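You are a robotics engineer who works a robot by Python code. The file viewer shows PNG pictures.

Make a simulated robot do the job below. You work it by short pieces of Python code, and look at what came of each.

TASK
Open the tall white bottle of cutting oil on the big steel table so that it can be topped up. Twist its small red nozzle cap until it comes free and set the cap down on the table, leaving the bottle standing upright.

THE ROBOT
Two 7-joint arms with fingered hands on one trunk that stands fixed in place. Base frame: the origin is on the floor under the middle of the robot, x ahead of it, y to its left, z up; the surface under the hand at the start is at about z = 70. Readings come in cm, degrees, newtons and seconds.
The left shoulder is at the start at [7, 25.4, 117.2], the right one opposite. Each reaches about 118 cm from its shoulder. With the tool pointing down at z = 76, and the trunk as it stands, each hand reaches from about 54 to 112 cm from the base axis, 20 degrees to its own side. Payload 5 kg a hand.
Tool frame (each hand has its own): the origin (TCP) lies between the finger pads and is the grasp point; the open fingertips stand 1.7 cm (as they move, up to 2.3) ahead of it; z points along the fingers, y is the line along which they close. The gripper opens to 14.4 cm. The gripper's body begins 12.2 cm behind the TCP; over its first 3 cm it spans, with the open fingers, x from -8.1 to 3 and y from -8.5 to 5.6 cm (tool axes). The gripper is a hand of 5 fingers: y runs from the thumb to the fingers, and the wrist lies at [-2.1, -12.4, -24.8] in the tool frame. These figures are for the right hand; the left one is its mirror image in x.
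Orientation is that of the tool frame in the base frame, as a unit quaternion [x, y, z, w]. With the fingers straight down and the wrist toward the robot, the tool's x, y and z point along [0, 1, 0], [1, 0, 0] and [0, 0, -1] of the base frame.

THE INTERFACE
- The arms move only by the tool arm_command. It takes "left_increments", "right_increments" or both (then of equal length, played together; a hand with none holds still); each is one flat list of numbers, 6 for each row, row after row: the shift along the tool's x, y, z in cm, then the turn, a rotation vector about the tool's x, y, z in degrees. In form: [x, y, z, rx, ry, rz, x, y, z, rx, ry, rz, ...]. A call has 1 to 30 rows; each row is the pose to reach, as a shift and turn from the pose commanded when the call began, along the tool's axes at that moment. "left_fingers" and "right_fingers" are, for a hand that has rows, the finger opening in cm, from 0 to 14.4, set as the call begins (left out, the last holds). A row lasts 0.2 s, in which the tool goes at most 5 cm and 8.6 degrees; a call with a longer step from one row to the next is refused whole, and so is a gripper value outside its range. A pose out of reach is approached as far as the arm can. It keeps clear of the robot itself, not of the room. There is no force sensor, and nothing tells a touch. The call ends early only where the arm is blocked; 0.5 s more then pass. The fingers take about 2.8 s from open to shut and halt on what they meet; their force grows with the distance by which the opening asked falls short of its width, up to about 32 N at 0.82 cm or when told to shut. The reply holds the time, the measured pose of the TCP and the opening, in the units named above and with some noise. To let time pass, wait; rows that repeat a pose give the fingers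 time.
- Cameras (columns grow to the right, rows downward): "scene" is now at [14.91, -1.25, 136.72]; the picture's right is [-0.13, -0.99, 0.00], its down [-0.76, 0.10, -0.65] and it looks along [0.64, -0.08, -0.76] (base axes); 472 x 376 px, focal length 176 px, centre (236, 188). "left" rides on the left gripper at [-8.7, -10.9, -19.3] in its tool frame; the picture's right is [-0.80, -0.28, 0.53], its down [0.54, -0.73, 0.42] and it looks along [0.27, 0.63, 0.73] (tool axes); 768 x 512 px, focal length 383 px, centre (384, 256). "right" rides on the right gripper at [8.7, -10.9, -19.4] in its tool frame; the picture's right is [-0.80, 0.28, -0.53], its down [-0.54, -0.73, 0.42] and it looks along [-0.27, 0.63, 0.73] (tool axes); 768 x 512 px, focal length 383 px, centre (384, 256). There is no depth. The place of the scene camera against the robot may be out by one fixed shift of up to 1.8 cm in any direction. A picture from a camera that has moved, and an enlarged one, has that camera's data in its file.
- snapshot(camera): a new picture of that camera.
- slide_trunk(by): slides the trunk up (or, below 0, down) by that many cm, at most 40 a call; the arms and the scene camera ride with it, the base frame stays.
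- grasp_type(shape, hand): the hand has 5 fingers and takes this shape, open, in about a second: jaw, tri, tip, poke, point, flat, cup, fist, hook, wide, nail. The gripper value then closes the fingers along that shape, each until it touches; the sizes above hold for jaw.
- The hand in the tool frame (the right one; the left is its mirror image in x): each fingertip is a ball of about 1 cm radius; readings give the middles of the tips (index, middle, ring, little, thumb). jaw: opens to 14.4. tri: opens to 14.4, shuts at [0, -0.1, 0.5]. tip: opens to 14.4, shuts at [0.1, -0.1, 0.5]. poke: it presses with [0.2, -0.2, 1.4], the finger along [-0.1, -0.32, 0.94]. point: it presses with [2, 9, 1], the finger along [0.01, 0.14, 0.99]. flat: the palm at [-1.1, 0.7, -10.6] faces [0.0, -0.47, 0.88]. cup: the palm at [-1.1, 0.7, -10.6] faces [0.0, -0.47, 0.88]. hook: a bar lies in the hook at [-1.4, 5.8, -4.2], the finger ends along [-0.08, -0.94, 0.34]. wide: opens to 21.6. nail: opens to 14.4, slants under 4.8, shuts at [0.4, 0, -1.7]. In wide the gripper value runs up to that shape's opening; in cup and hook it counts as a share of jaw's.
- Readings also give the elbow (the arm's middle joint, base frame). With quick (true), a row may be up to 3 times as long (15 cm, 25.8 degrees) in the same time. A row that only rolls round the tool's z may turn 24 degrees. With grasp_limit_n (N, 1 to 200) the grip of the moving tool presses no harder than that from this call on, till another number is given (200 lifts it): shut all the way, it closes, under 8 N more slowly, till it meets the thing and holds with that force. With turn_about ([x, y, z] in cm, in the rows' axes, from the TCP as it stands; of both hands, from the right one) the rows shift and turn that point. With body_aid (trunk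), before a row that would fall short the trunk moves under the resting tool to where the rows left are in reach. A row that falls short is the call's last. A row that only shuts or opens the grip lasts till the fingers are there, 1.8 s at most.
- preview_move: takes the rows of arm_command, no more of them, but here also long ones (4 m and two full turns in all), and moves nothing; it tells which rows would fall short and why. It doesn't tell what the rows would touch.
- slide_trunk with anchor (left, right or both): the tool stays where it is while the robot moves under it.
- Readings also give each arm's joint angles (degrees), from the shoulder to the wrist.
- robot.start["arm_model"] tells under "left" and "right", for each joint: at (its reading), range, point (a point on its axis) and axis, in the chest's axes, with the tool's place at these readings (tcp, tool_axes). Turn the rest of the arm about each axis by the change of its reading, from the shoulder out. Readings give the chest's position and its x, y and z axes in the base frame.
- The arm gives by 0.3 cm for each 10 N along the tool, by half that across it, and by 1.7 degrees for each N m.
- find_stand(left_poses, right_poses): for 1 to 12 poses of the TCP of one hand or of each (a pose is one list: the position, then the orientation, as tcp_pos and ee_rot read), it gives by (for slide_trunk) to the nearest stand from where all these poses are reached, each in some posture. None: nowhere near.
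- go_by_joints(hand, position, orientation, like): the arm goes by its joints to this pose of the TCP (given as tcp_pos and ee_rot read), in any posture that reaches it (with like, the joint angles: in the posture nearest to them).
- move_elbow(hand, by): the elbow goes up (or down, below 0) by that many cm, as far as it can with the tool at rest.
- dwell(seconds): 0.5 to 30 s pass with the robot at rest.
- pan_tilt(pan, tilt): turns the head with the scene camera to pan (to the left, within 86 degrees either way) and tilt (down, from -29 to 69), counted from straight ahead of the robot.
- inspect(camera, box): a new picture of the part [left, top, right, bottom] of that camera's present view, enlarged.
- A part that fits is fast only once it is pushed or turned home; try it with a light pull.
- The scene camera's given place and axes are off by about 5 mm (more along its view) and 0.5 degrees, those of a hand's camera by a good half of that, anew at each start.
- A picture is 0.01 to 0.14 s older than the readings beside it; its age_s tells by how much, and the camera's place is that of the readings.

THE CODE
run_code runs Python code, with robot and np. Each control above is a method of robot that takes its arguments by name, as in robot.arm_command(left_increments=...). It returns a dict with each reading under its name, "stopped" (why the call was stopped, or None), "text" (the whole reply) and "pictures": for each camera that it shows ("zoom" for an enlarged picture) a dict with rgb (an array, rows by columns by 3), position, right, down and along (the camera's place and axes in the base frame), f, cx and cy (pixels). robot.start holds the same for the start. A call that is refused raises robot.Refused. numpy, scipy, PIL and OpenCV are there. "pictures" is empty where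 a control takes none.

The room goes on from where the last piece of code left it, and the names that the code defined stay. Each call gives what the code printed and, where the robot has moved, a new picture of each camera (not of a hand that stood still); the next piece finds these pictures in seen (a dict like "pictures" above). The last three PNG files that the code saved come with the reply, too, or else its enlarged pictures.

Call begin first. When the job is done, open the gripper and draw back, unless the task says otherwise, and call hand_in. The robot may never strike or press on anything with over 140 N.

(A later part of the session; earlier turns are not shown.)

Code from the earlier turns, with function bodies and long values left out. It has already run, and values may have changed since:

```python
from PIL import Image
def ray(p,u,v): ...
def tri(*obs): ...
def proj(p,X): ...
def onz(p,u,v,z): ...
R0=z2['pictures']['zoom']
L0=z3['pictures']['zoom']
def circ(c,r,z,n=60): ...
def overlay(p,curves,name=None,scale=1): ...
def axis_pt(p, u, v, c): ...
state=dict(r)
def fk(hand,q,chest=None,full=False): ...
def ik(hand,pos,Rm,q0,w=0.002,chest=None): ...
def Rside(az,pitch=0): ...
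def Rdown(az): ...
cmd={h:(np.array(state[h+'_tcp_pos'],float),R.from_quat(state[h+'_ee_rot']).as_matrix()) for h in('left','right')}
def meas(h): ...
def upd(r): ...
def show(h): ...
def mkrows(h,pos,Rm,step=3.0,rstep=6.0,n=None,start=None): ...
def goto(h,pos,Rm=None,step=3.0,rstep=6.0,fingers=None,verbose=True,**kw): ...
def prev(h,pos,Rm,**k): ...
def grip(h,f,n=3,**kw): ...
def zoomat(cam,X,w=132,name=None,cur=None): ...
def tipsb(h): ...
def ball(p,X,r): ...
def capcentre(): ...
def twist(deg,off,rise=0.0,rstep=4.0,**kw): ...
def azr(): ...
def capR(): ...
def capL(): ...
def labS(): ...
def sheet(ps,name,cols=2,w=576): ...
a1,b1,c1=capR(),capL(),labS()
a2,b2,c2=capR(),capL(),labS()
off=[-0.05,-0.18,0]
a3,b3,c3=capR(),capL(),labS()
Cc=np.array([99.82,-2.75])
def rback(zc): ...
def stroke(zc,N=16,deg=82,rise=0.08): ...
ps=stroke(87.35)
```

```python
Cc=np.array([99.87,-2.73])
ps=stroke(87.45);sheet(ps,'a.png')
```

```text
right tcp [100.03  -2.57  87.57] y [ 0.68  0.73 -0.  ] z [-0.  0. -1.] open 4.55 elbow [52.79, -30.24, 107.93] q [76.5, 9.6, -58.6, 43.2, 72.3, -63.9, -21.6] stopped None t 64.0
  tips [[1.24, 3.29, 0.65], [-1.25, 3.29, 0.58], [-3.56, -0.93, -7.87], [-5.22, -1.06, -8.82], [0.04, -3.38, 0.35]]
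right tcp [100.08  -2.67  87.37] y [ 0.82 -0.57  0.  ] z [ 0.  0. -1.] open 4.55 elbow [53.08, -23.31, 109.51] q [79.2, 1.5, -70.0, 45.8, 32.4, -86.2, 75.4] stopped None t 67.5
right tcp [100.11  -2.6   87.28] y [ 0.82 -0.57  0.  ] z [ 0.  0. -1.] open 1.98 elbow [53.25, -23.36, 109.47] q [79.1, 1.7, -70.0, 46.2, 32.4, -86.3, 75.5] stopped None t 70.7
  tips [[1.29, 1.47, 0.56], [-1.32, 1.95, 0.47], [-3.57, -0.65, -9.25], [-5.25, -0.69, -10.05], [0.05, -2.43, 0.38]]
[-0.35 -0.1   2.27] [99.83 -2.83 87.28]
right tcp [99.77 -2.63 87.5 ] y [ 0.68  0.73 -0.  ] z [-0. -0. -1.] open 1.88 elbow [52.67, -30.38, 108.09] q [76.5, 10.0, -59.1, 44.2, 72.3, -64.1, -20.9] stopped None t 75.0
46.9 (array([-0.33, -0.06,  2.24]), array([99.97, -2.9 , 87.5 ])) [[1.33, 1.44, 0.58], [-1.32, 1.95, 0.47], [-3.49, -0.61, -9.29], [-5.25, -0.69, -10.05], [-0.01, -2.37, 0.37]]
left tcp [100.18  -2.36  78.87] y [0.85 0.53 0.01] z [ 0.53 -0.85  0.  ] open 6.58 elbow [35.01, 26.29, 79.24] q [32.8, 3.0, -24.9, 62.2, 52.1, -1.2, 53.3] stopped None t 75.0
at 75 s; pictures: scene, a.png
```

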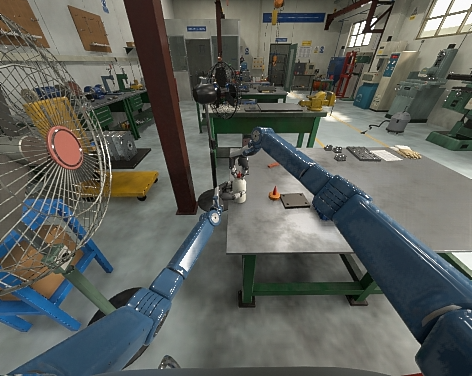

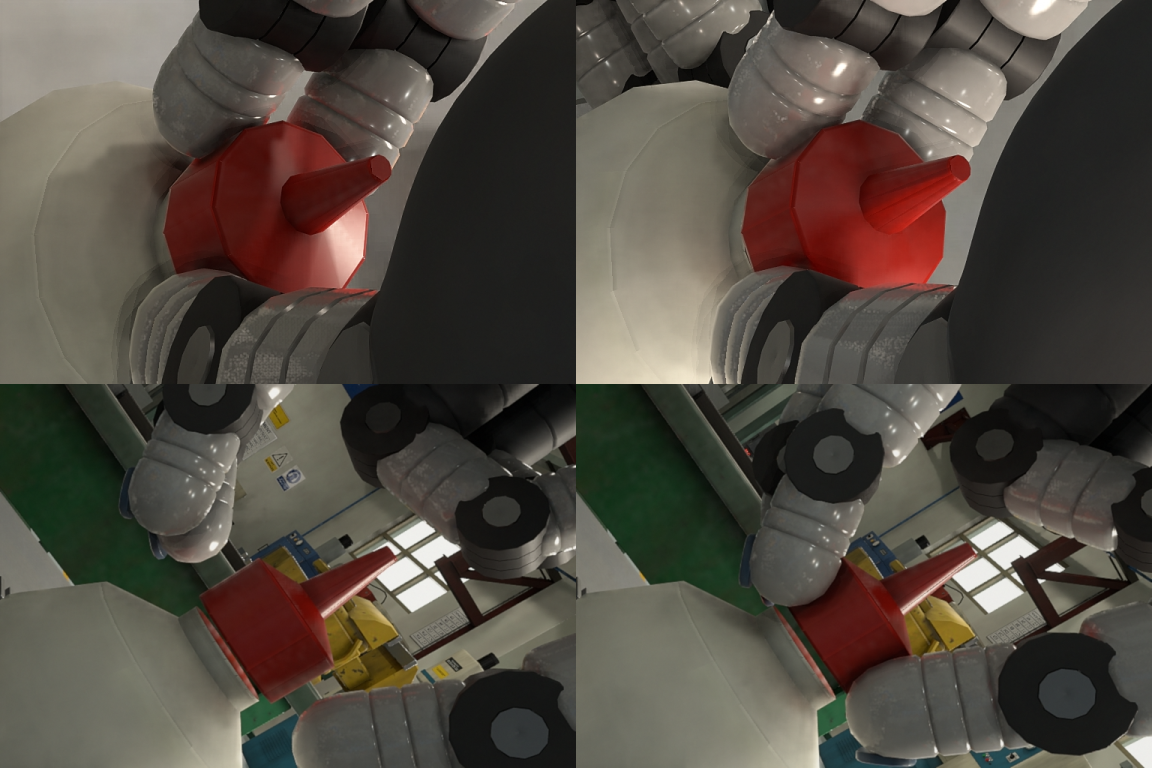

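```python
def neckL(): return robot.inspect(camera='left',box=[455,225,590,315])['pictures']['zoom']
def pulltest(d=0.35):
    n0=neckL();p,Rm=cmd['right'];p=p.copy()
    goto('right',p+[0,0,d],Rm,step=0.12);show('left')
    n1=neckL();return n0,n1,p
n0,n1,pb=pulltest();sheet([n0,n1],'a.png',w=768)
```

```text
right tcp [99.71 -2.72 87.67] y [ 0.68  0.73 -0.  ] z [-0. -0. -1.] open 1.8 elbow [52.91, -30.54, 107.98] q [76.5, 10.1, -59.0, 44.3, 72.3, -64.3, -20.8] stopped None t 75.9
left tcp [100.13  -2.48  78.87] y [0.85 0.53 0.01] z [ 0.53 -0.85  0.  ] open 6.52 elbow [35.23, 26.2, 79.41] q [32.7, 2.9, -24.6, 62.3, 51.9, -1.5, 53.1] stopped None t 75.9
at 76 s; pictures: scene, a.png
```

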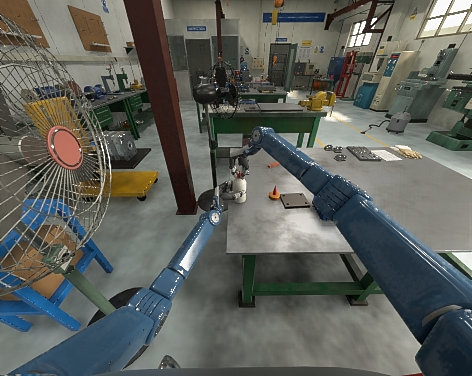

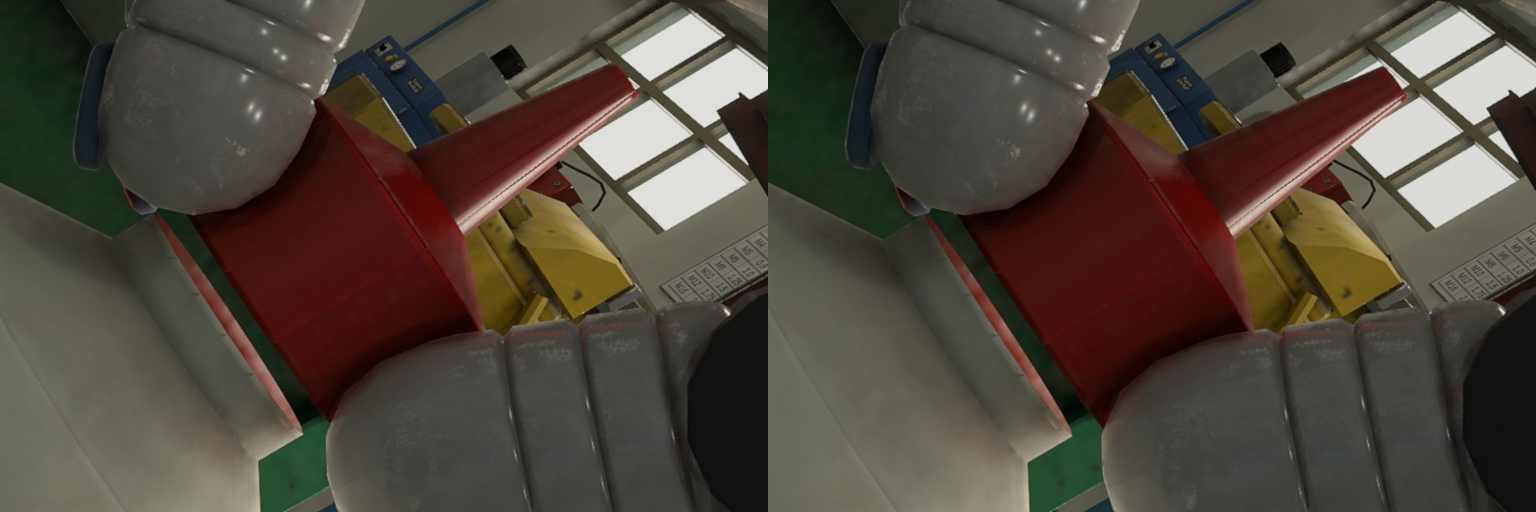

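```python
goto('right',pb,step=0.2)
Cc=np.array([99.85,-2.8])
ps=stroke(87.65,rise=0.11)
n0,n1,pb=pulltest();sheet(ps+[n0,n1],'a.png')
```

```text
right tcp [99.69 -2.68 87.64] y [ 0.68  0.73 -0.  ] z [-0. -0. -1.] open 1.8 elbow [52.82, -30.43, 108.06] q [76.5, 10.2, -58.9, 44.4, 72.2, -64.2, -20.8] stopped None t 76.4
right tcp [99.76 -2.61 87.61] y [ 0.68  0.73 -0.  ] z [-0. -0. -1.] open 4.54 elbow [52.78, -30.26, 108.14] q [76.6, 9.8, -58.9, 43.8, 72.2, -64.2, -21.1] stopped None t 79.3
  tips [[1.21, 3.34, 0.63], [-1.29, 3.18, 0.6], [-3.52, -1.02, -7.9], [-5.14, -1.07, -8.81], [-0.01, -3.5, 0.43]]
right tcp [100.1   -2.92  87.65] y [ 0.82 -0.57 -0.  ] z [-0. -0. -1.] open 4.54 elbow [53.2, -23.22, 109.43] q [79.0, 1.4, -68.8, 45.6, 31.6, -86.9, 74.9] stopped None t 82.0
right tcp [100.09  -2.9   87.63] y [ 0.82 -0.57 -0.  ] z [-0.   -0.01 -1.  ] open 1.88 elbow [53.28, -22.97, 109.65] q [79.0, 1.3, -69.0, 45.6, 31.5, -86.8, 74.6] stopped None t 84.5
  tips [[1.31, 1.58, 0.58], [-1.36, 1.76, 0.62], [-3.52, -0.9, -9.07], [-5.16, -0.93, -9.79], [0.03, -2.44, 0.46]]
[-0.15 -0.11  2.23] [99.91 -2.95 87.63]
right tcp [99.84 -2.77 87.83] y [ 0.68  0.73 -0.  ] z [ 0. -0. -1.] open 1.78 elbow [52.94, -30.41, 108.2] q [76.4, 9.8, -58.1, 43.9, 71.8, -64.5, -21.6] stopped None t 88.8
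47.2 (array([-0.02, -0.13,  2.16]), array([99.77, -2.88, 87.83])) [[1.31, 1.58, 0.58], [-1.16, 1.71, 0.55], [-3.44, -0.56, -9.28], [-5.25, -0.83, -9.91], [0.1, -2.39, 0.33]]
left tcp [100.15  -2.19  78.92] y [0.85 0.53 0.  ] z [ 0.53 -0.85  0.  ] open 6.53 elbow [35.03, 26.29, 79.43] q [32.7, 3.0, -24.8, 62.3, 56.6, -1.3, 48.7] stopped None t 88.8
right tcp [99.85 -2.72 88.09] y [ 0.68  0.73 -0.  ] z [ 0. -0. -1.] open 1.84 elbow [53.05, -30.4, 108.22] q [76.6, 9.8, -58.1, 43.9, 71.7, -64.7, -21.4] stopped None t 89.5
left tcp [100.16  -2.19  78.93] y [0.85 0.53 0.  ] z [ 0.53 -0.85  0.  ] open 6.53 elbow [35.03, 26.29, 79.43] q [32.7, 3.0, -24.8, 62.3, 56.6, -1.3, 48.7] stopped None t 89.5
at 90 s; pictures: scene, right, a.png
```

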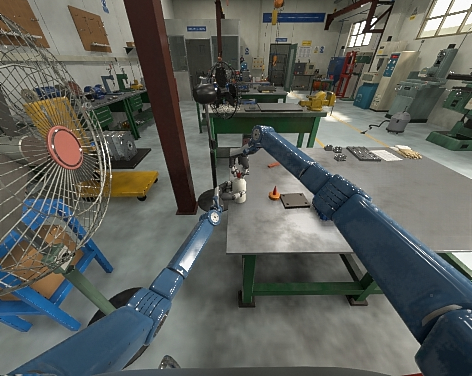

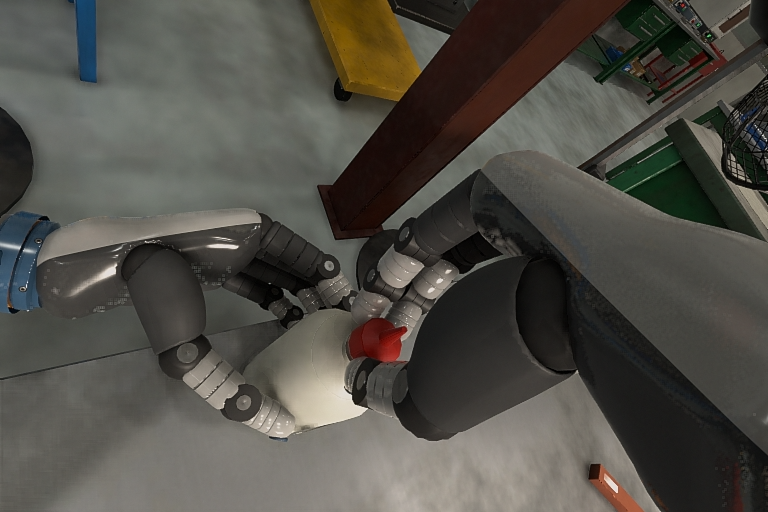

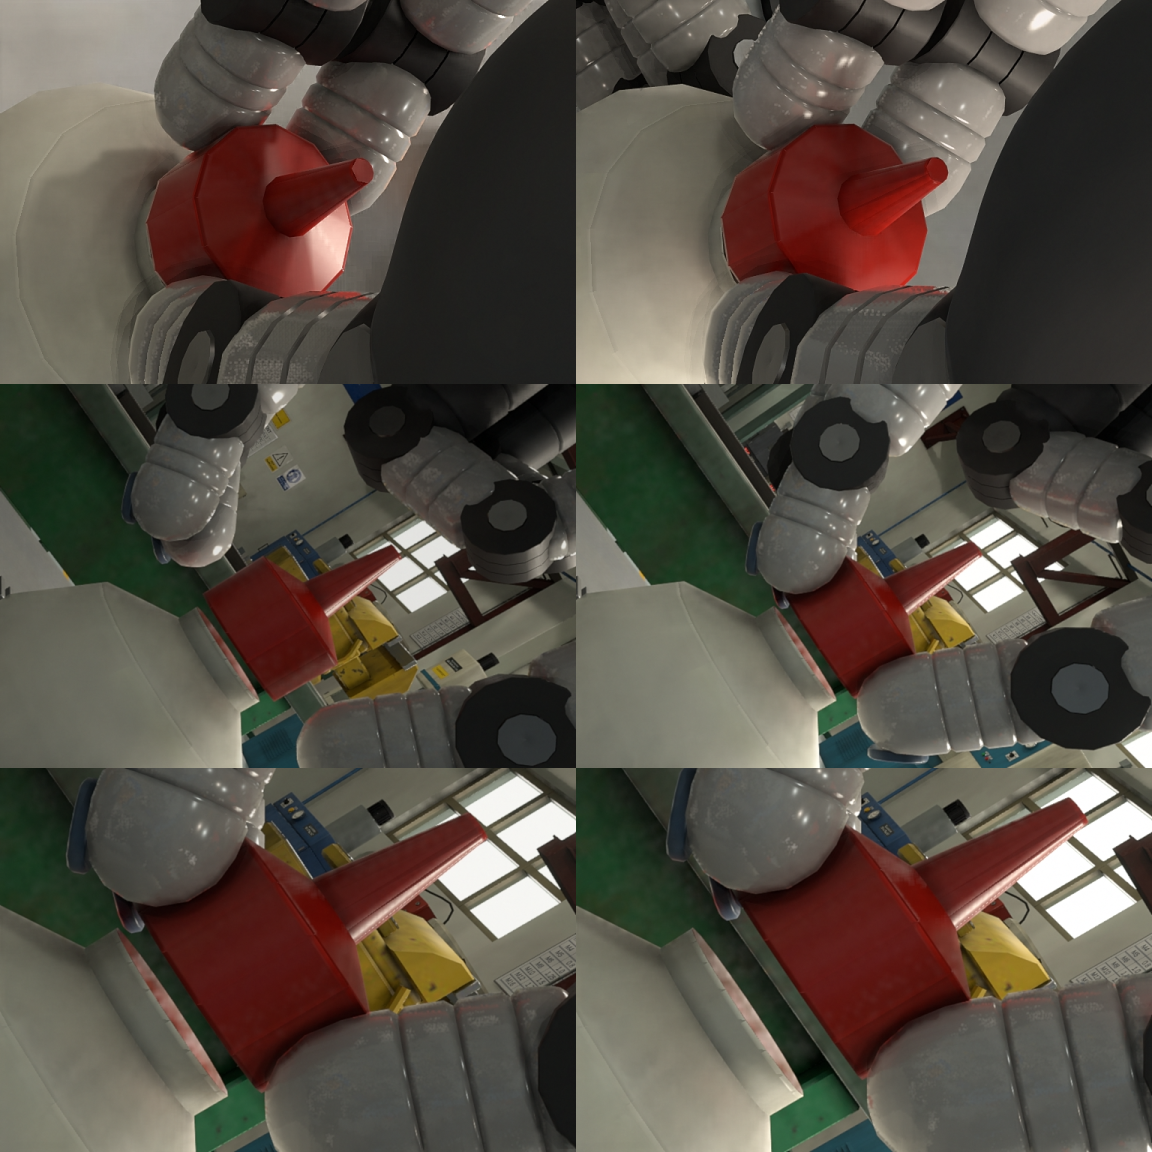

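```python
p,Rm=cmd['right']
goto('right',p+[0,0,0.8],Rm,step=0.25);n0=capL();show('left')
goto('right',p+[0,0,5],Rm,step=0.8);show('left')
n1=zoomat('left',np.r_[Cc,89.5],330)
sheet([n0,n1],'a.png',w=768);print(state['right_fingertips'])
```

```text
right tcp [99.95 -2.68 88.83] y [ 0.68  0.73 -0.  ] z [ 0. -0. -1.] open 1.88 elbow [53.08, -30.24, 108.57] q [77.1, 9.6, -57.9, 43.6, 71.8, -65.1, -21.5] stopped None t 90.6
left tcp [100.16  -2.19  78.92] y [0.85 0.53 0.  ] z [ 0.53 -0.85  0.  ] open 6.53 elbow [35.03, 26.29, 79.43] q [32.8, 3.0, -24.9, 62.3, 56.6, -1.3, 48.7] stopped None t 90.6
right tcp [99.88 -2.7  93.12] y [ 0.68  0.73 -0.  ] z [ 0. -0. -1.] open 1.88 elbow [53.35, -30.51, 110.97] q [80.3, 10.0, -59.0, 44.0, 73.7, -67.2, -20.2] stopped None t 92.3
left tcp [100.16  -2.18  78.94] y [0.85 0.53 0.01] z [ 0.53 -0.85  0.  ] open 6.52 elbow [35.03, 26.29, 79.43] q [32.8, 3.0, -24.9, 62.2, 58.3, -1.2, 46.9] stopped None t 92.3
[[1.18, 1.54, 0.47], [-1.34, 1.72, 0.54], [-3.44, -0.56, -9.28], [-5.25, -0.83, -9.91], [-0.02, -2.5, 0.46]]
at 92 s; pictures: scene, right, a.png
```

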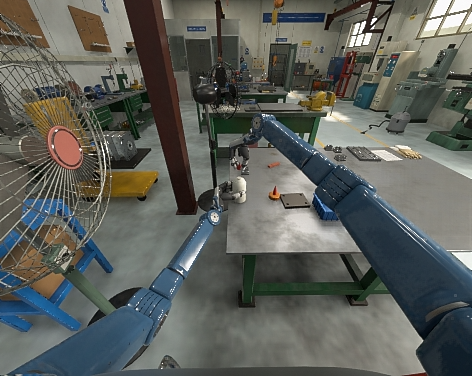

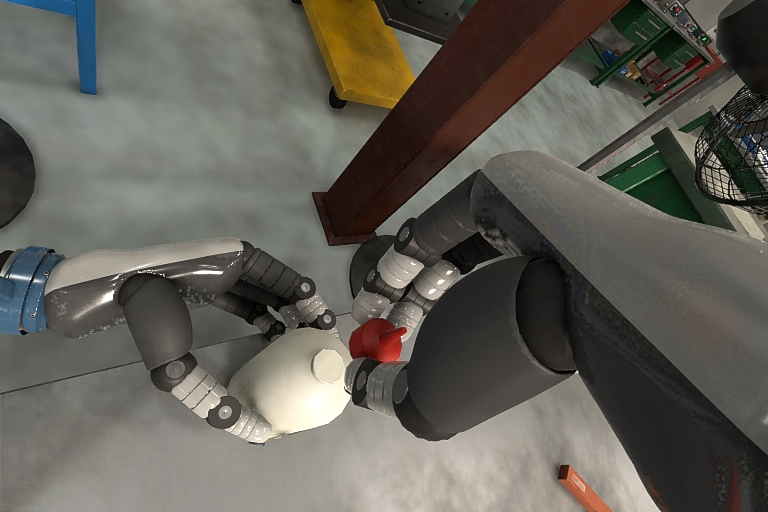

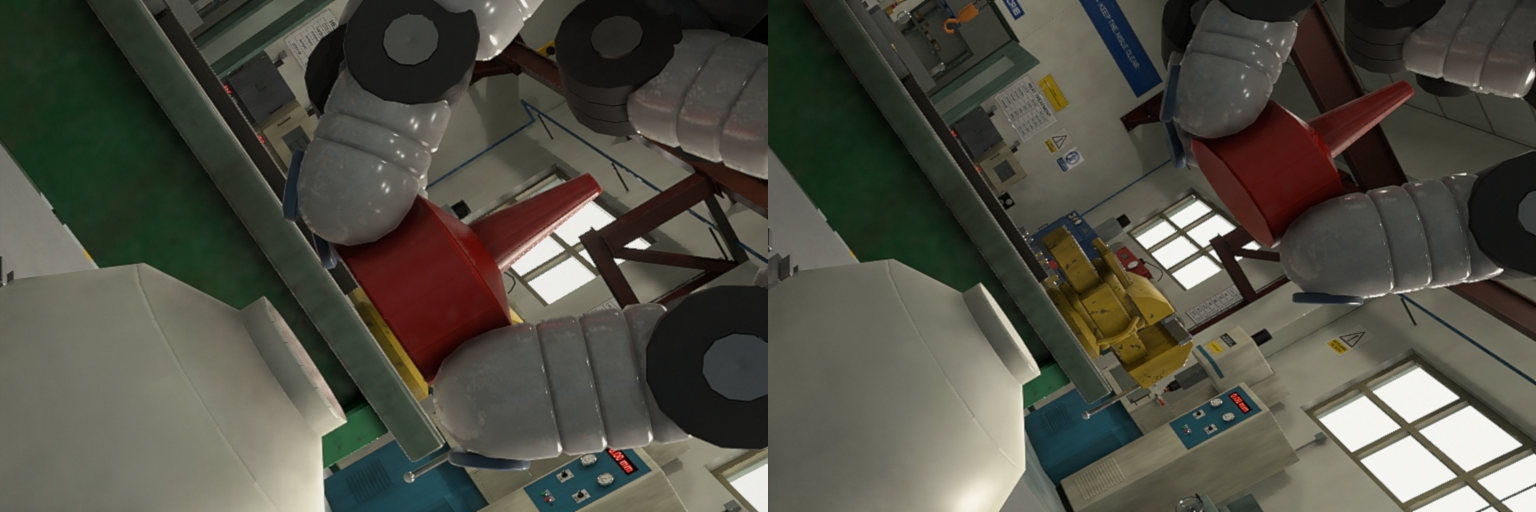

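```python
P=np.array([87.0,-16.0])
goto('right',np.r_[P,93],Rdown(15),step=2,rstep=5)
lb0=capL()
grip('left',0,n=3,grasp_limit_n=8)
grip('left',8.6,n=5)
grip('left',13.5,n=6)
lb1=capL()
sheet([lb0,lb1],'a.png',w=768)
```

```text
right tcp [ 86.77 -16.07  93.01] y [ 0.96  0.26 -0.  ] z [-0.    0.01 -1.  ] open 1.88 elbow [45.35, -50.46, 106.09] q [71.1, 36.0, -60.4, 91.5, 54.3, -76.5, 33.1] stopped None t 95.1
left tcp [100.17  -2.37  78.71] y [0.85 0.53 0.  ] z [ 0.53 -0.85 -0.  ] open 6.8 elbow [35.07, 26.04, 79.59] q [32.7, 2.8, -24.6, 62.1, 58.2, -1.4, 46.8] stopped None t 96.2
  tips [[-0.83, 4.04, 0.59], [1.58, 4.12, 0.59], [3.82, 4.15, 0.13], [6.11, 3.67, -1.7], [-0.05, -5.36, 0.35]]
left tcp [100.14  -2.46  78.83] y [0.85 0.53 0.  ] z [ 0.53 -0.85  0.  ] open 8.71 elbow [35.11, 26.52, 79.27] q [32.7, 2.9, -24.6, 62.1, 58.3, -1.4, 47.0] stopped None t 98.9
  tips [[-0.9, 5.31, 0.6], [1.62, 5.37, 0.63], [3.93, 5.35, 0.12], [6.06, 5.71, -1.75], [-0.01, -5.62, 0.38]]
left tcp [100.15  -2.44  78.83] y [0.85 0.53 0.  ] z [ 0.53 -0.85  0.  ] open 13.65 elbow [35.11, 26.52, 79.27] q [32.7, 2.9, -24.7, 62.1, 58.3, -1.4, 47.0] stopped None t 101.0
  tips [[-0.92, 7.86, 0.68], [1.6, 7.68, 0.5], [3.9, 7.84, 0.06], [6.05, 7.48, -2.44], [-0.06, -7.85, 0.39]]
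at 101 s; pictures: scene, right, left, a.png
```

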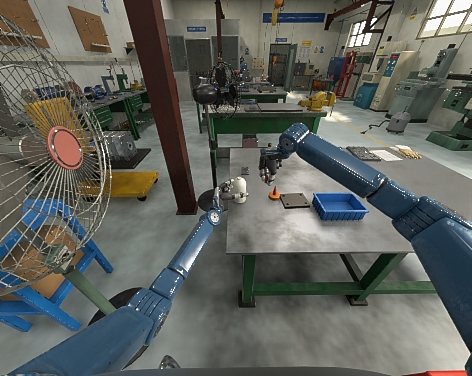

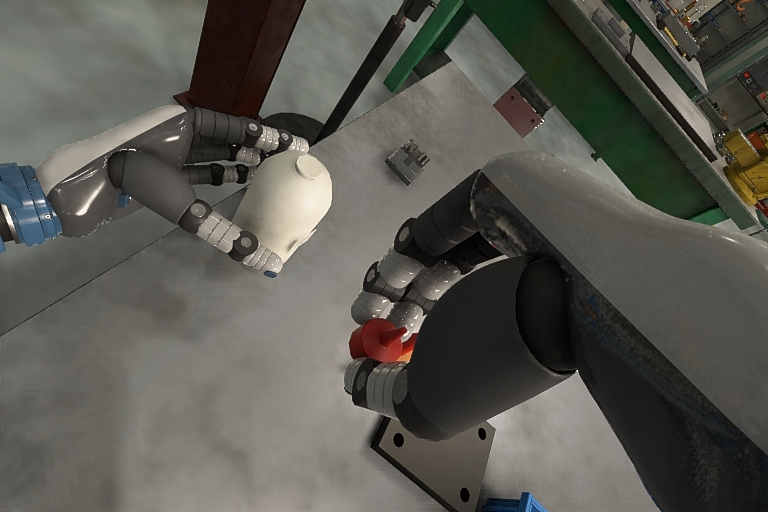

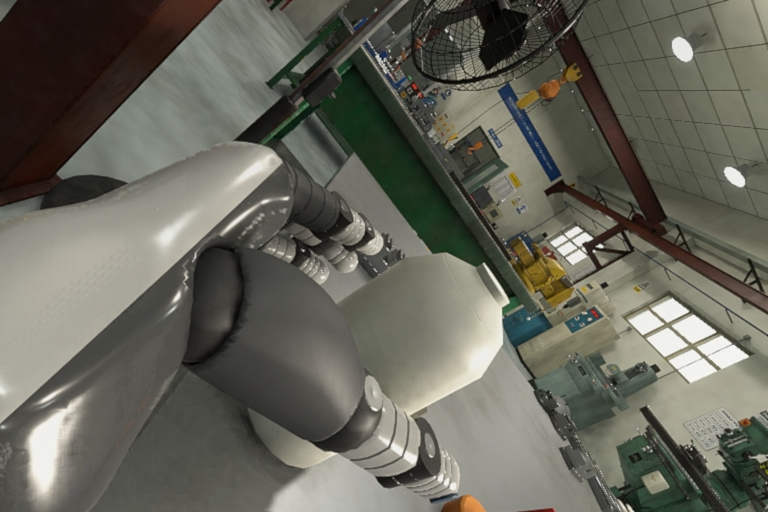

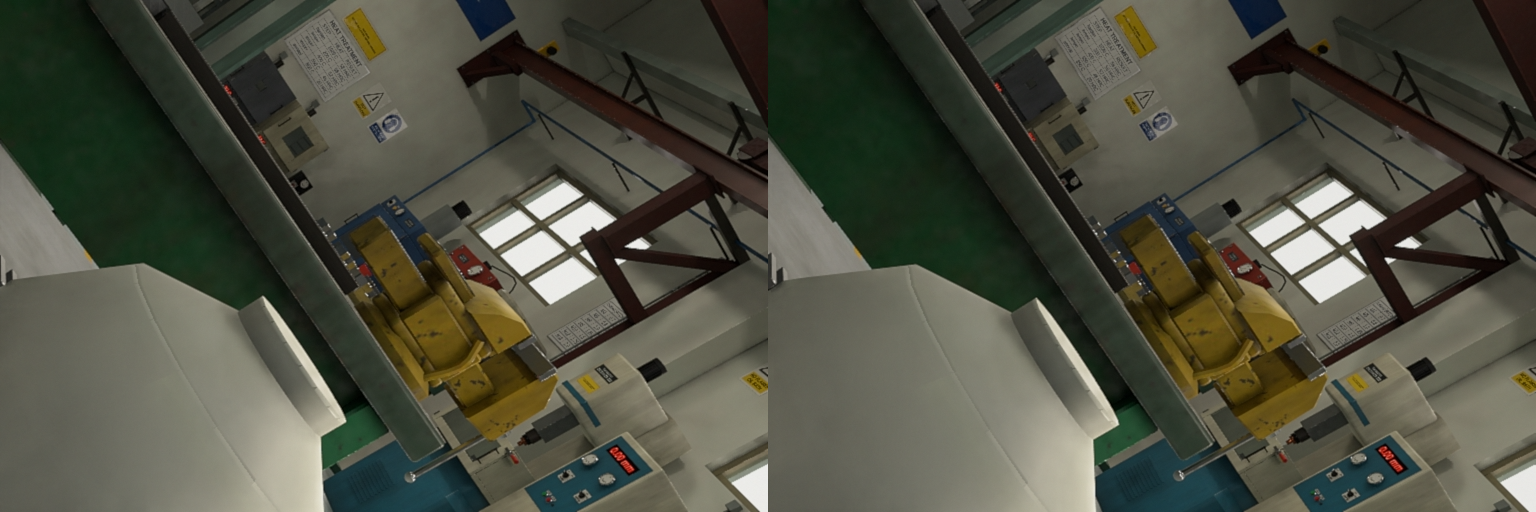

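```python
p,Rm=cmd['left']
goto('left',p-Rm[:,2]*15,Rm,step=1.5,fingers=14.4)
prev('left',np.array([86,11,81.]),Rside(-98))
goto('left',np.array([86,11,81.]),Rside(-98),rstep=4)
goto('right',np.r_[P,74.5],Rdown(15),step=2)
pc=[circ(P,1.5,70),circ(P,1.5,73.15)]
zl=zoomat('left',np.r_[P,72],130,'a.png',pc);zs=zoomat('scene',np.r_[P,73],78,'b.png',pc)
```

```text
left tcp [92.21 10.28 78.73] y [ 0.85  0.53 -0.  ] z [ 0.53 -0.85  0.  ] open 13.8 elbow [26.13, 36.3, 75.55] q [20.6, 14.7, -19.8, 81.3, 56.6, -7.4, 53.8] stopped None t 103.6
7 every row is in reach
left fingertips at the last pose, as now bent (base frame): [[93.8, 9.4, 82.0], [94.0, 9.4, 79.5], [94.2, 9.9, 77.2], [93.7, 12.3, 75.1], [77.8, 11.9, 81.0]]
STOPPED time_s: 105.2
left_tcp_pos: [89.59, 10.23, 79.28]
left_ee_rot: [0.403, 0.572, -0.413, 0.584]
left_opening: 13.71
left_shape: jaw
left_fingertips: [[-0.83, 7.93, 0.44], [1.59, 8.19, 0.52], [3.91, 8.26, -0.03], [5.99, 7.67, -2.34], [0.0, -8.23, 0.34]]
left_joint angles: [41.9, 37.7, -64.1, 78.5, 65.6, 14.9, 80.6]
left_elbow: [34.06, 51.53, 89.03]
right_tcp_pos: [86.88, -15.8, 93.12]
right_ee_rot: [0.607, 0.794, 0.0, -0.002]
right_opening: 1.88
right_shape: tri
right_fingertips: [[1.18, 1.54, 0.47], [-1.34, 1.72, 0.54], [-3.44, -0.56, -9.28], [-5.25, -0.83, -9.91], [-0.02, -2.5, 0.46]]
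right_joint angles: [71.2, 35.8, -60.3, 91.1, 54.4, -76.5, 32.9]
right_elbow: [45.28, -50.32, 106.01]
left joints allow a turn about the tool's z of: [70.0, -150.0]
trunk travel left (down, up): [-26.7, 67.3]
chest position: [0.57, 0.15, 117.02]
chest axes: [[1.0, 0.0011, -0.0052], [-0.0011, 1.0, -0.0007], [0.0052, 0.0007, 1.0]]
head pan, tilt: [-0.1, 35.1]
stopped in row 5 (left hand): the arm was blocked; the commanded pose is now the measured one
left tcp [89.59 10.23 79.28] y [ 0.94  0.34 -0.  ] z [ 0.34 -0.94  0.02] open 13.71 elbow [34.06, 51.53, 89.03] q [41.9, 37.7, -64.1, 78.5, 65.6, 14.9, 80.6] stopped stopped in row 5 (left hand): the arm was blocked; the commanded pose is now the measured one t 105.2
right tcp [ 86.89 -15.99  74.39] y [ 0.96  0.26 -0.  ] z [-0.  0. -1.] open 1.89 elbow [42.14, -49.47, 97.18] q [58.7, 35.0, -63.9, 87.0, 44.7, -62.9, 33.8] stopped None t 107.8
at 109 s; pictures: scene, right, left, a.png, b.png
```

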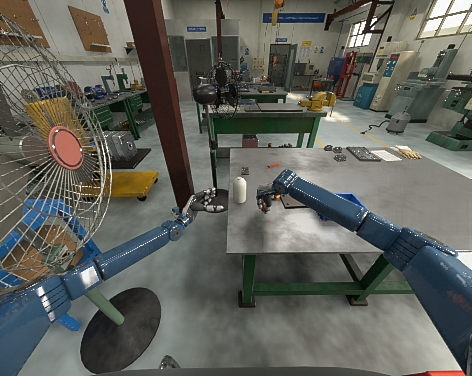

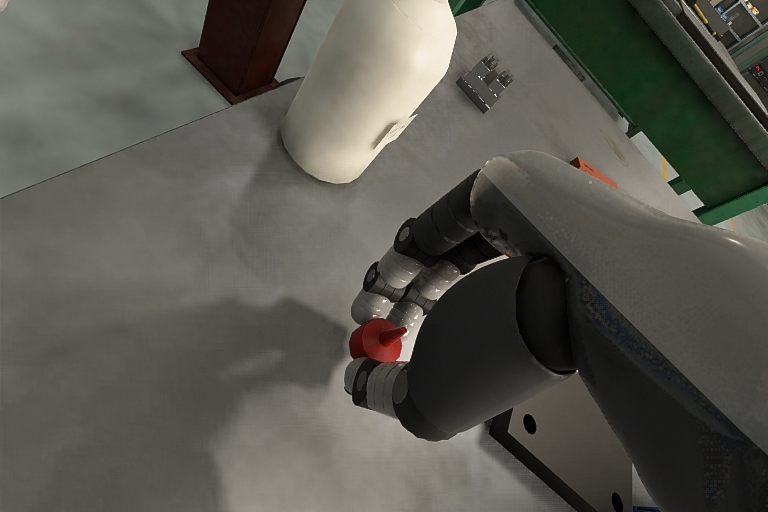

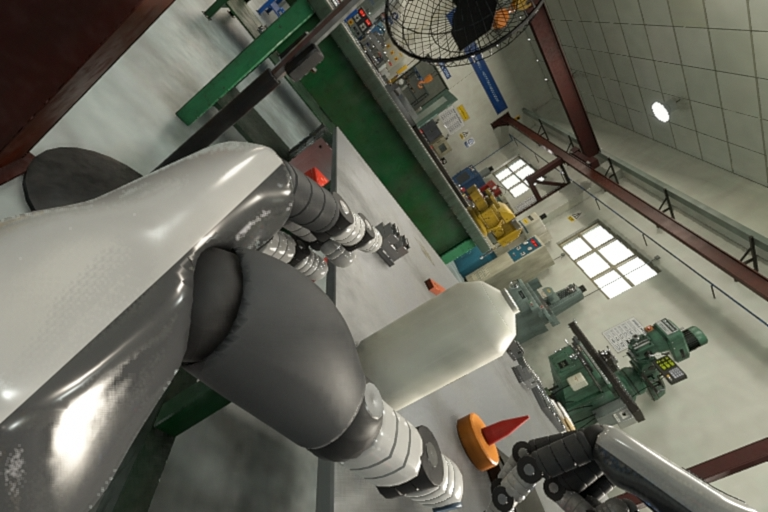

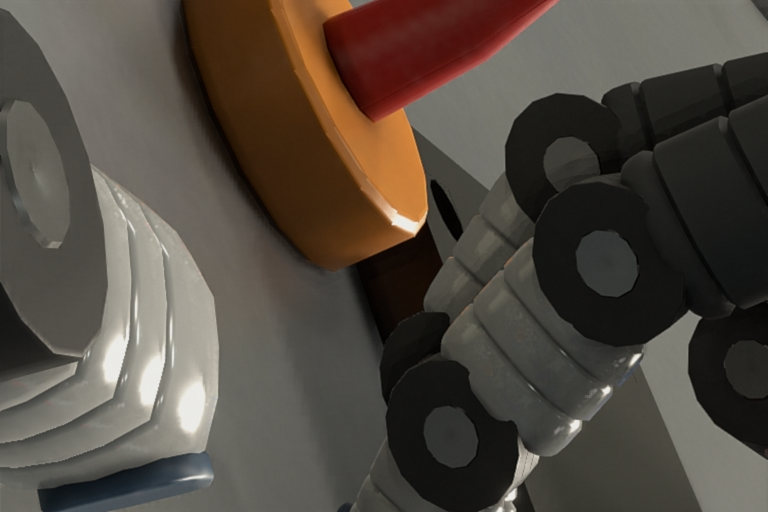

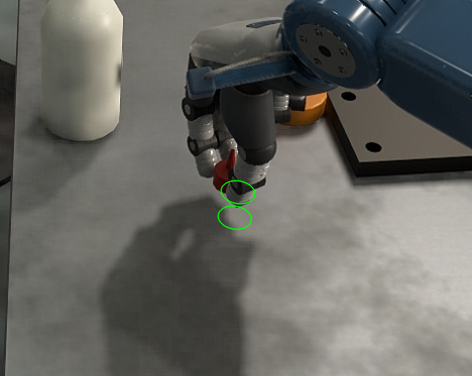

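```python
robot.pan_tilt(pan=50,tilt=35)
PL2=robot.snapshot(camera='scene')['pictures']['scene']
r=upd(robot.move_elbow(hand='left',by=-4));show('left')
if not r['stopped'] and state['left_elbow'][1]<51:
    r=upd(robot.move_elbow(hand='left',by=-8));show('left')
cmd['left']=meas('left')
PL3=robot.snapshot(camera='scene')['pictures']['scene']
Image.fromarray(PL2['rgb']).resize((944,752),Image.BICUBIC).save('a.png')
Image.fromarray(PL3['rgb']).resize((944,752),Image.BICUBIC).save('b.png')
print({a:b for a,b in PL3.items() if a!='rgb'})
```

```text
left tcp [89.77  9.85 79.08] y [0.94 0.33 0.  ] z [ 0.33 -0.94  0.02] open 13.71 elbow [32.11, 49.77, 85.57] q [35.7, 34.6, -52.8, 78.6, 41.2, 9.8, 98.0] stopped None t 113.8
left tcp [89.76  9.79 79.06] y [0.94 0.33 0.  ] z [ 0.33 -0.94  0.02] open 13.71 elbow [28.93, 44.16, 79.99] q [26.9, 26.5, -33.9, 78.5, -44.8, 10.2, 171.1] stopped None t 116.4
{'position': array([ 12.64,   8.09, 139.05]), 'right': array([ 0.77, -0.64, -0.  ]), 'down': array([-0.37, -0.44, -0.82]), 'along': array([ 0.52,  0.63, -0.58]), 'f': 176.3, 'cx': 236.0, 'cy': 188.0, 'age_s': 0.036}
at 117 s; pictures: scene, a.png, b.png
```

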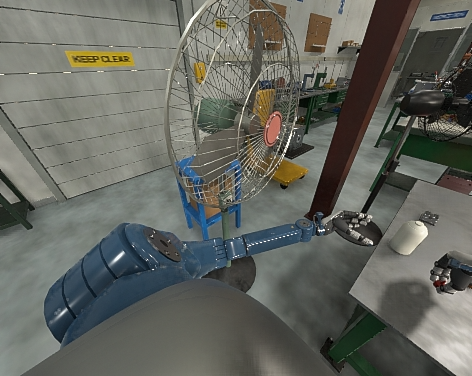

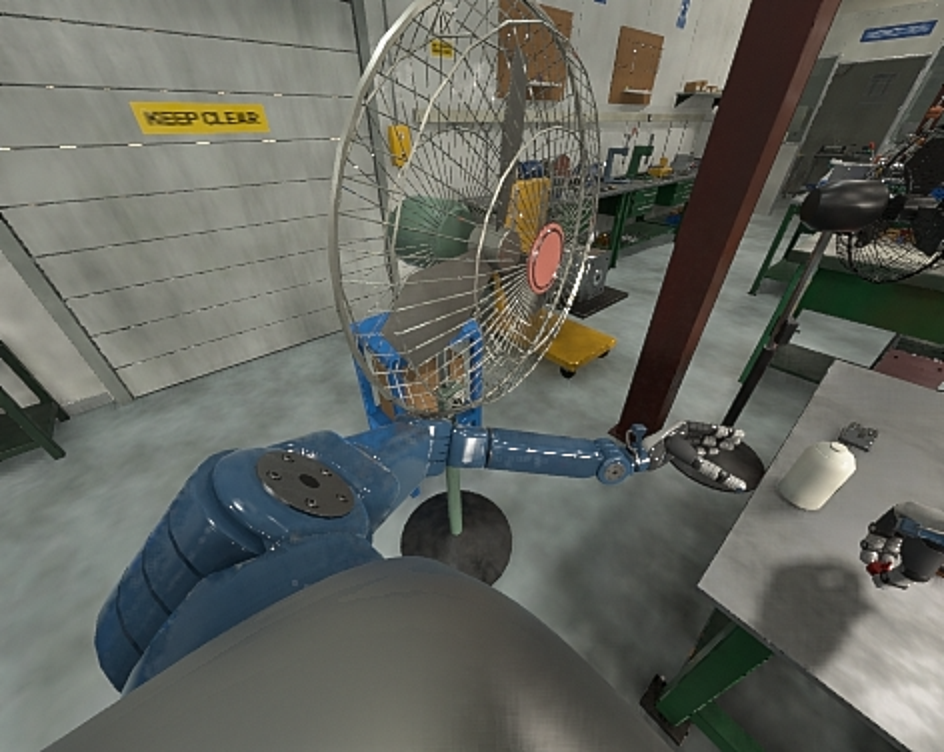

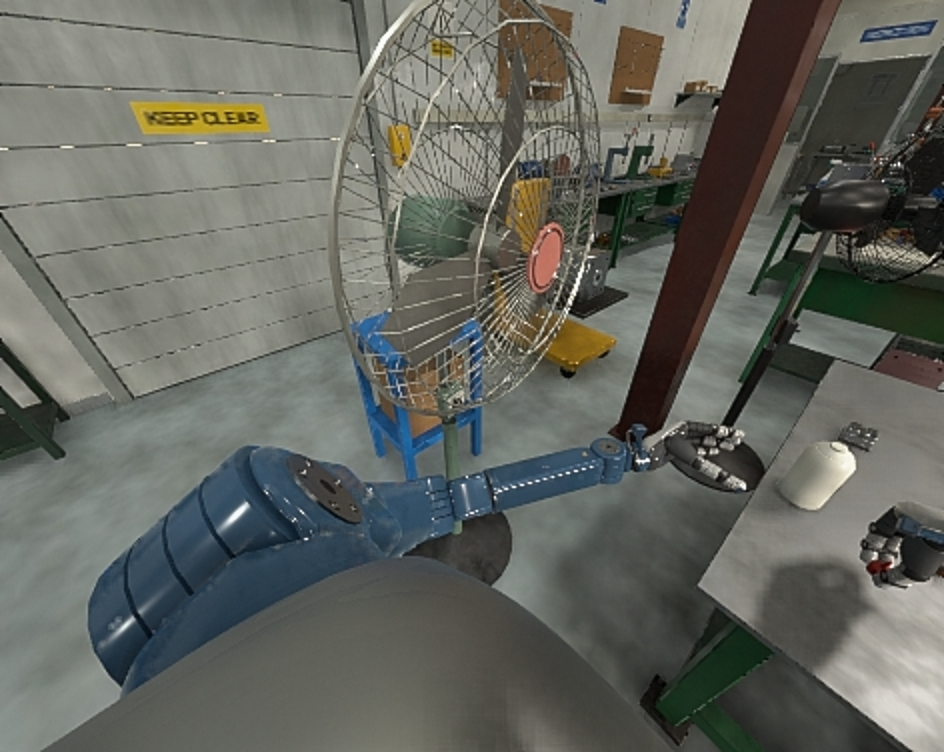

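```python
robot.pan_tilt(pan=-8,tilt=42)
Rn=robot.snapshot(camera='right')['pictures']['right'];Ln=robot.snapshot(camera='left')['pictures']['left']
for z in(69.5,70,70.5):
    print(z,'R0',onz(R0,0,443,z),onz(R0,543,33,z),'Rn',onz(Rn,0,197,z),onz(Rn,280,85,z),'L0',onz(L0,0,260,z),onz(L0,258,511,z))
e=[np.array([[x,4.2,70] for x in np.linspace(70,130,10)])]
overlay(Rn,e+[circ([99.9,-2.8],4,70)],'a.png');overlay(Ln,e+[circ([99.9,-2.8],4,70),circ([99.9,-2.8],1.35,86)],'b.png')
goto('right',np.r_[P,72.3],Rdown(15),step=0.6)
zs=zoomat('scene',np.r_[P,72],78,'c.png')
```

```text
69.5 R0 [90.08  4.04 69.5 ] [128.34   4.28  69.5 ] Rn [79.7   3.94 69.5 ] [102.12   4.12  69.5 ] L0 [126.28   4.06  69.5 ] [100.58   4.03  69.5 ]
70 R0 [89.88  3.81 70.  ] [127.79   4.05  70.  ] Rn [79.58  3.64 70.  ] [101.54   3.82  70.  ] L0 [125.7   4.2  70. ] [100.25   4.17  70.  ]
70.5 R0 [89.67  3.58 70.5 ] [127.24   3.82  70.5 ] Rn [79.47  3.35 70.5 ] [100.97   3.52  70.5 ] L0 [125.12   4.34  70.5 ] [99.92  4.31 70.5 ]
right tcp [ 87.08 -16.02  72.28] y [ 0.96  0.26 -0.  ] z [-0.  0. -1.] open 1.87 elbow [41.87, -49.26, 96.91] q [57.9, 34.7, -64.9, 85.7, 44.0, -60.9, 34.0] stopped None t 122.9
at 123 s; pictures: scene, right, a.png, b.png, c.png
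```

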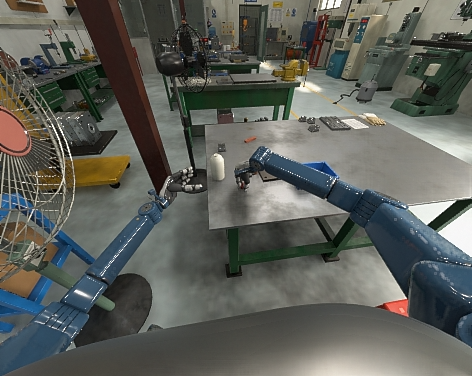

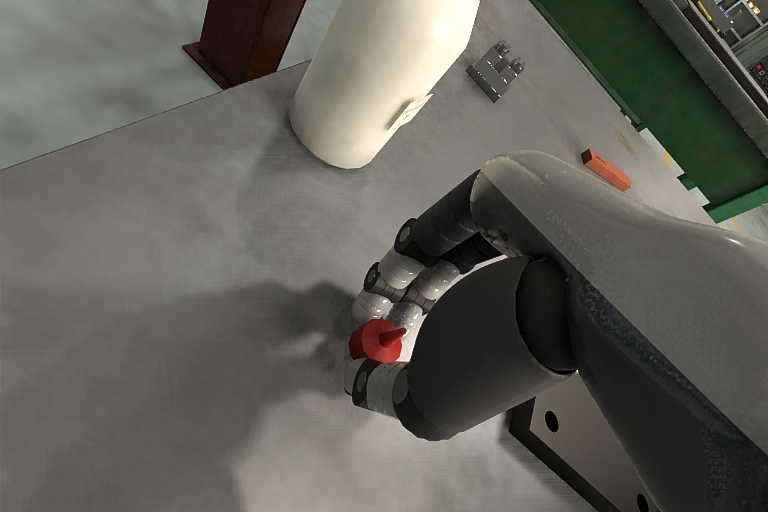

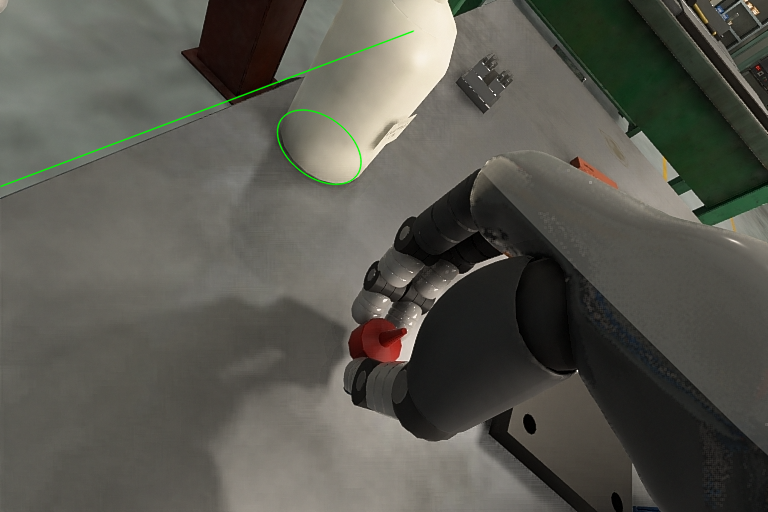

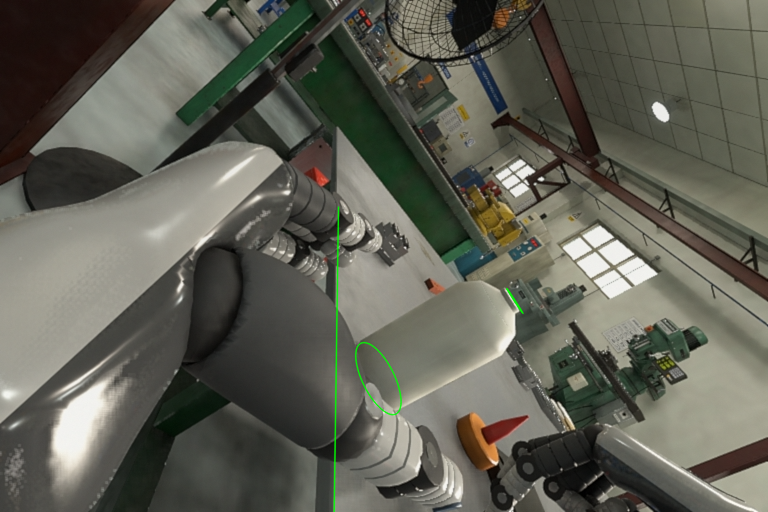

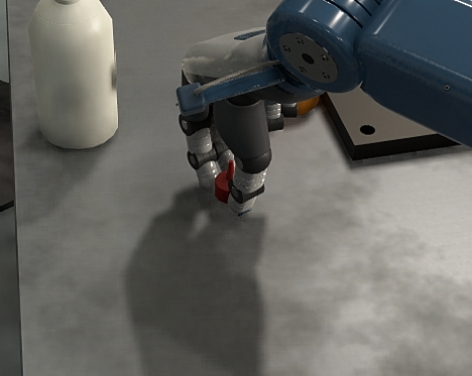

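```python
ims=[]
def capR2(): return robot.inspect(camera='right',box=[270,270,480,410])['pictures']['zoom']
for z in(72.0,71.75,71.5,71.3):
    goto('right',np.r_[P,z],Rdown(15),step=0.15);print(z,state['right_fingertips'])
    ims.append(capR2())
    if state['right_tcp_pos'][2]-z>0.25: break
sheet(ims,'a.png')
```

```text
right tcp [ 87.06 -15.99  71.82] y [ 0.96  0.26 -0.  ] z [-0.  0. -1.] open 1.87 elbow [41.81, -49.59, 96.73] q [57.7, 34.7, -64.9, 85.5, 43.9, -60.6, 33.9] stopped None t 125.8
72.0 [[1.18, 1.54, 0.47], [-1.29, 1.7, 0.55], [-3.44, -0.56, -9.28], [-5.25, -0.83, -9.91], [-0.12, -2.51, 0.39]]
right tcp [ 87.02 -16.07  71.86] y [ 0.96  0.26 -0.  ] z [-0.  0. -1.] open 1.78 elbow [41.81, -49.59, 96.73] q [57.6, 34.7, -64.9, 85.4, 43.8, -60.5, 33.9] stopped None t 126.6
71.75 [[1.18, 1.54, 0.47], [-1.29, 1.7, 0.55], [-3.44, -0.56, -9.28], [-5.25, -0.83, -9.91], [-0.12, -2.51, 0.39]]
right tcp [ 87.03 -16.08  71.84] y [ 0.96  0.26 -0.01] z [-0.01  0.   -1.  ] open 1.81 elbow [41.93, -49.42, 96.8] q [57.6, 34.6, -64.9, 85.2, 44.0, -60.5, 33.7] stopped None t 127.3
71.5 [[1.18, 1.54, 0.47], [-1.29, 1.7, 0.55], [-3.44, -0.56, -9.28], [-5.25, -0.83, -9.91], [-0.05, -2.56, 0.49]]
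at 128 s; pictures: scene, right, a.png
```

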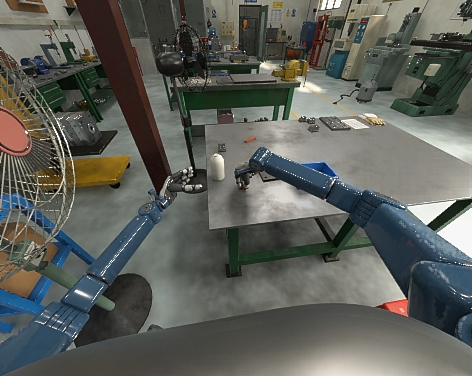

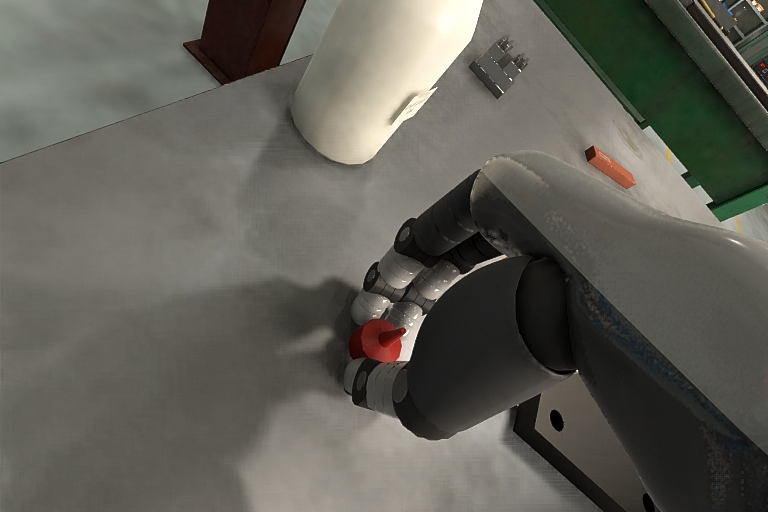

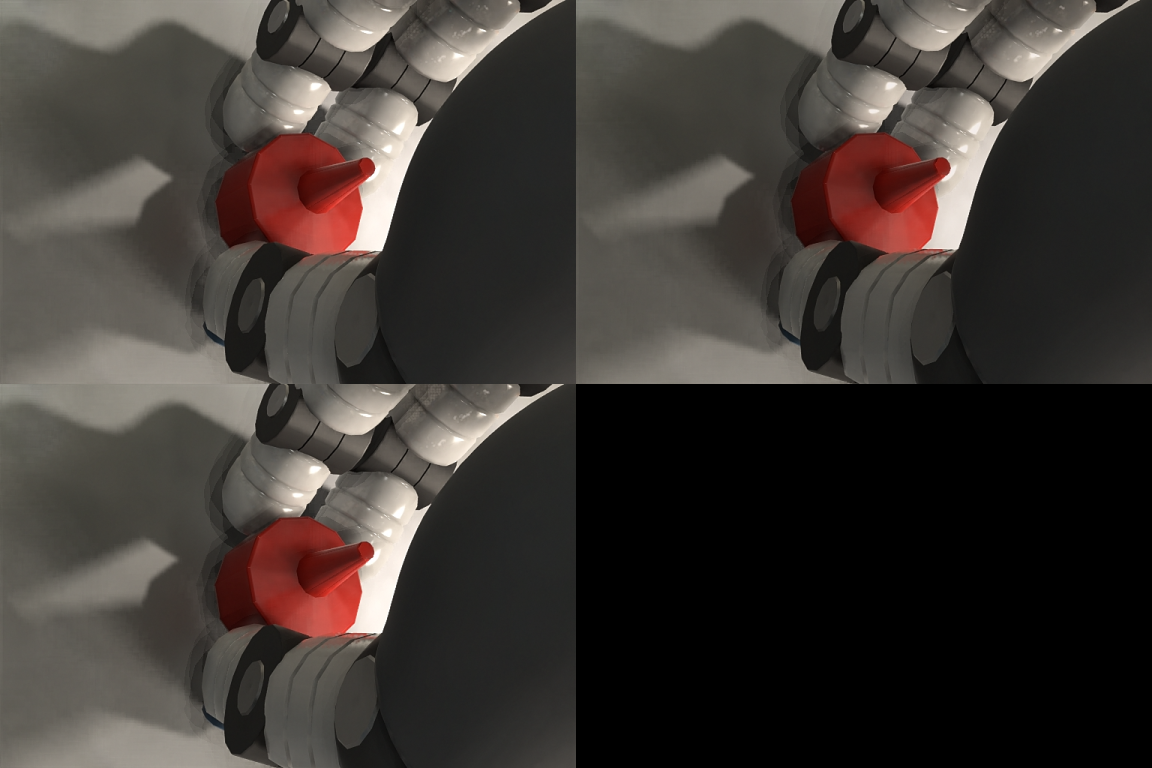

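```python
goto('right',np.r_[P,71.3],Rdown(15),step=0.15);i0=capR2()
zt=state['right_tcp_pos'][2]
if zt-71.3>0.3:
    goto('right',np.r_[P,zt-0.05],Rdown(15),step=0.2)
    grip('right',0,n=3,grasp_limit_n=3);i1=capR2()
    grip('right',3.0,n=5);i2=capR2()
    grip('right',5.5,n=5);i3=capR2()
    sheet([i0,i1,i2,i3],'a.png')
```

```text
right tcp [ 87.05 -16.08  71.83] y [ 0.96  0.26 -0.01] z [-0.01  0.   -1.  ] open 1.78 elbow [42.02, -49.06, 96.94] q [57.7, 34.4, -64.9, 84.9, 44.3, -60.6, 33.5] stopped None t 130.2
right tcp [ 87.02 -16.08  71.85] y [ 0.96  0.26 -0.01] z [-0.01  0.   -1.  ] open 1.77 elbow [41.88, -49.56, 96.62] q [57.6, 34.6, -64.8, 85.3, 44.0, -60.7, 33.7] stopped None t 131.2
right tcp [ 86.99 -16.05  71.87] y [ 0.96  0.26 -0.  ] z [-0.    0.01 -1.  ] open 1.84 elbow [41.75, -49.26, 96.47] q [57.5, 34.6, -64.8, 85.5, 43.8, -60.6, 33.9] stopped None t 132.4
  tips [[1.18, 1.58, 0.63], [-1.16, 1.82, 0.65], [-3.46, -0.65, -9.14], [-5.15, -0.89, -9.9], [0.05, -2.57, 0.5]]
right tcp [ 86.98 -16.06  71.84] y [ 0.96  0.26 -0.  ] z [-0.    0.01 -1.  ] open 3.12 elbow [41.75, -49.26, 96.47] q [57.5, 34.7, -64.8, 85.5, 43.8, -60.6, 33.9] stopped None t 134.8
  tips [[1.26, 2.1, 0.57], [-1.21, 2.25, 0.61], [-3.54, -0.73, -9.03], [-5.22, -0.94, -9.78], [0.0, -3.19, 0.42]]
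right tcp [ 87.   -16.06  71.83] y [ 0.96  0.26 -0.  ] z [-0.    0.01 -1.  ] open 5.43 elbow [41.75, -49.26, 96.47] q [57.5, 34.6, -64.8, 85.4, 43.8, -60.6, 33.8] stopped None t 136.9
  tips [[1.25, 3.74, 0.54], [-1.22, 3.73, 0.51], [-3.56, -1.02, -7.96], [-5.17, -1.13, -8.95], [0.0, -3.81, 0.44]]
at 137 s; pictures: scene, right, a.png
```

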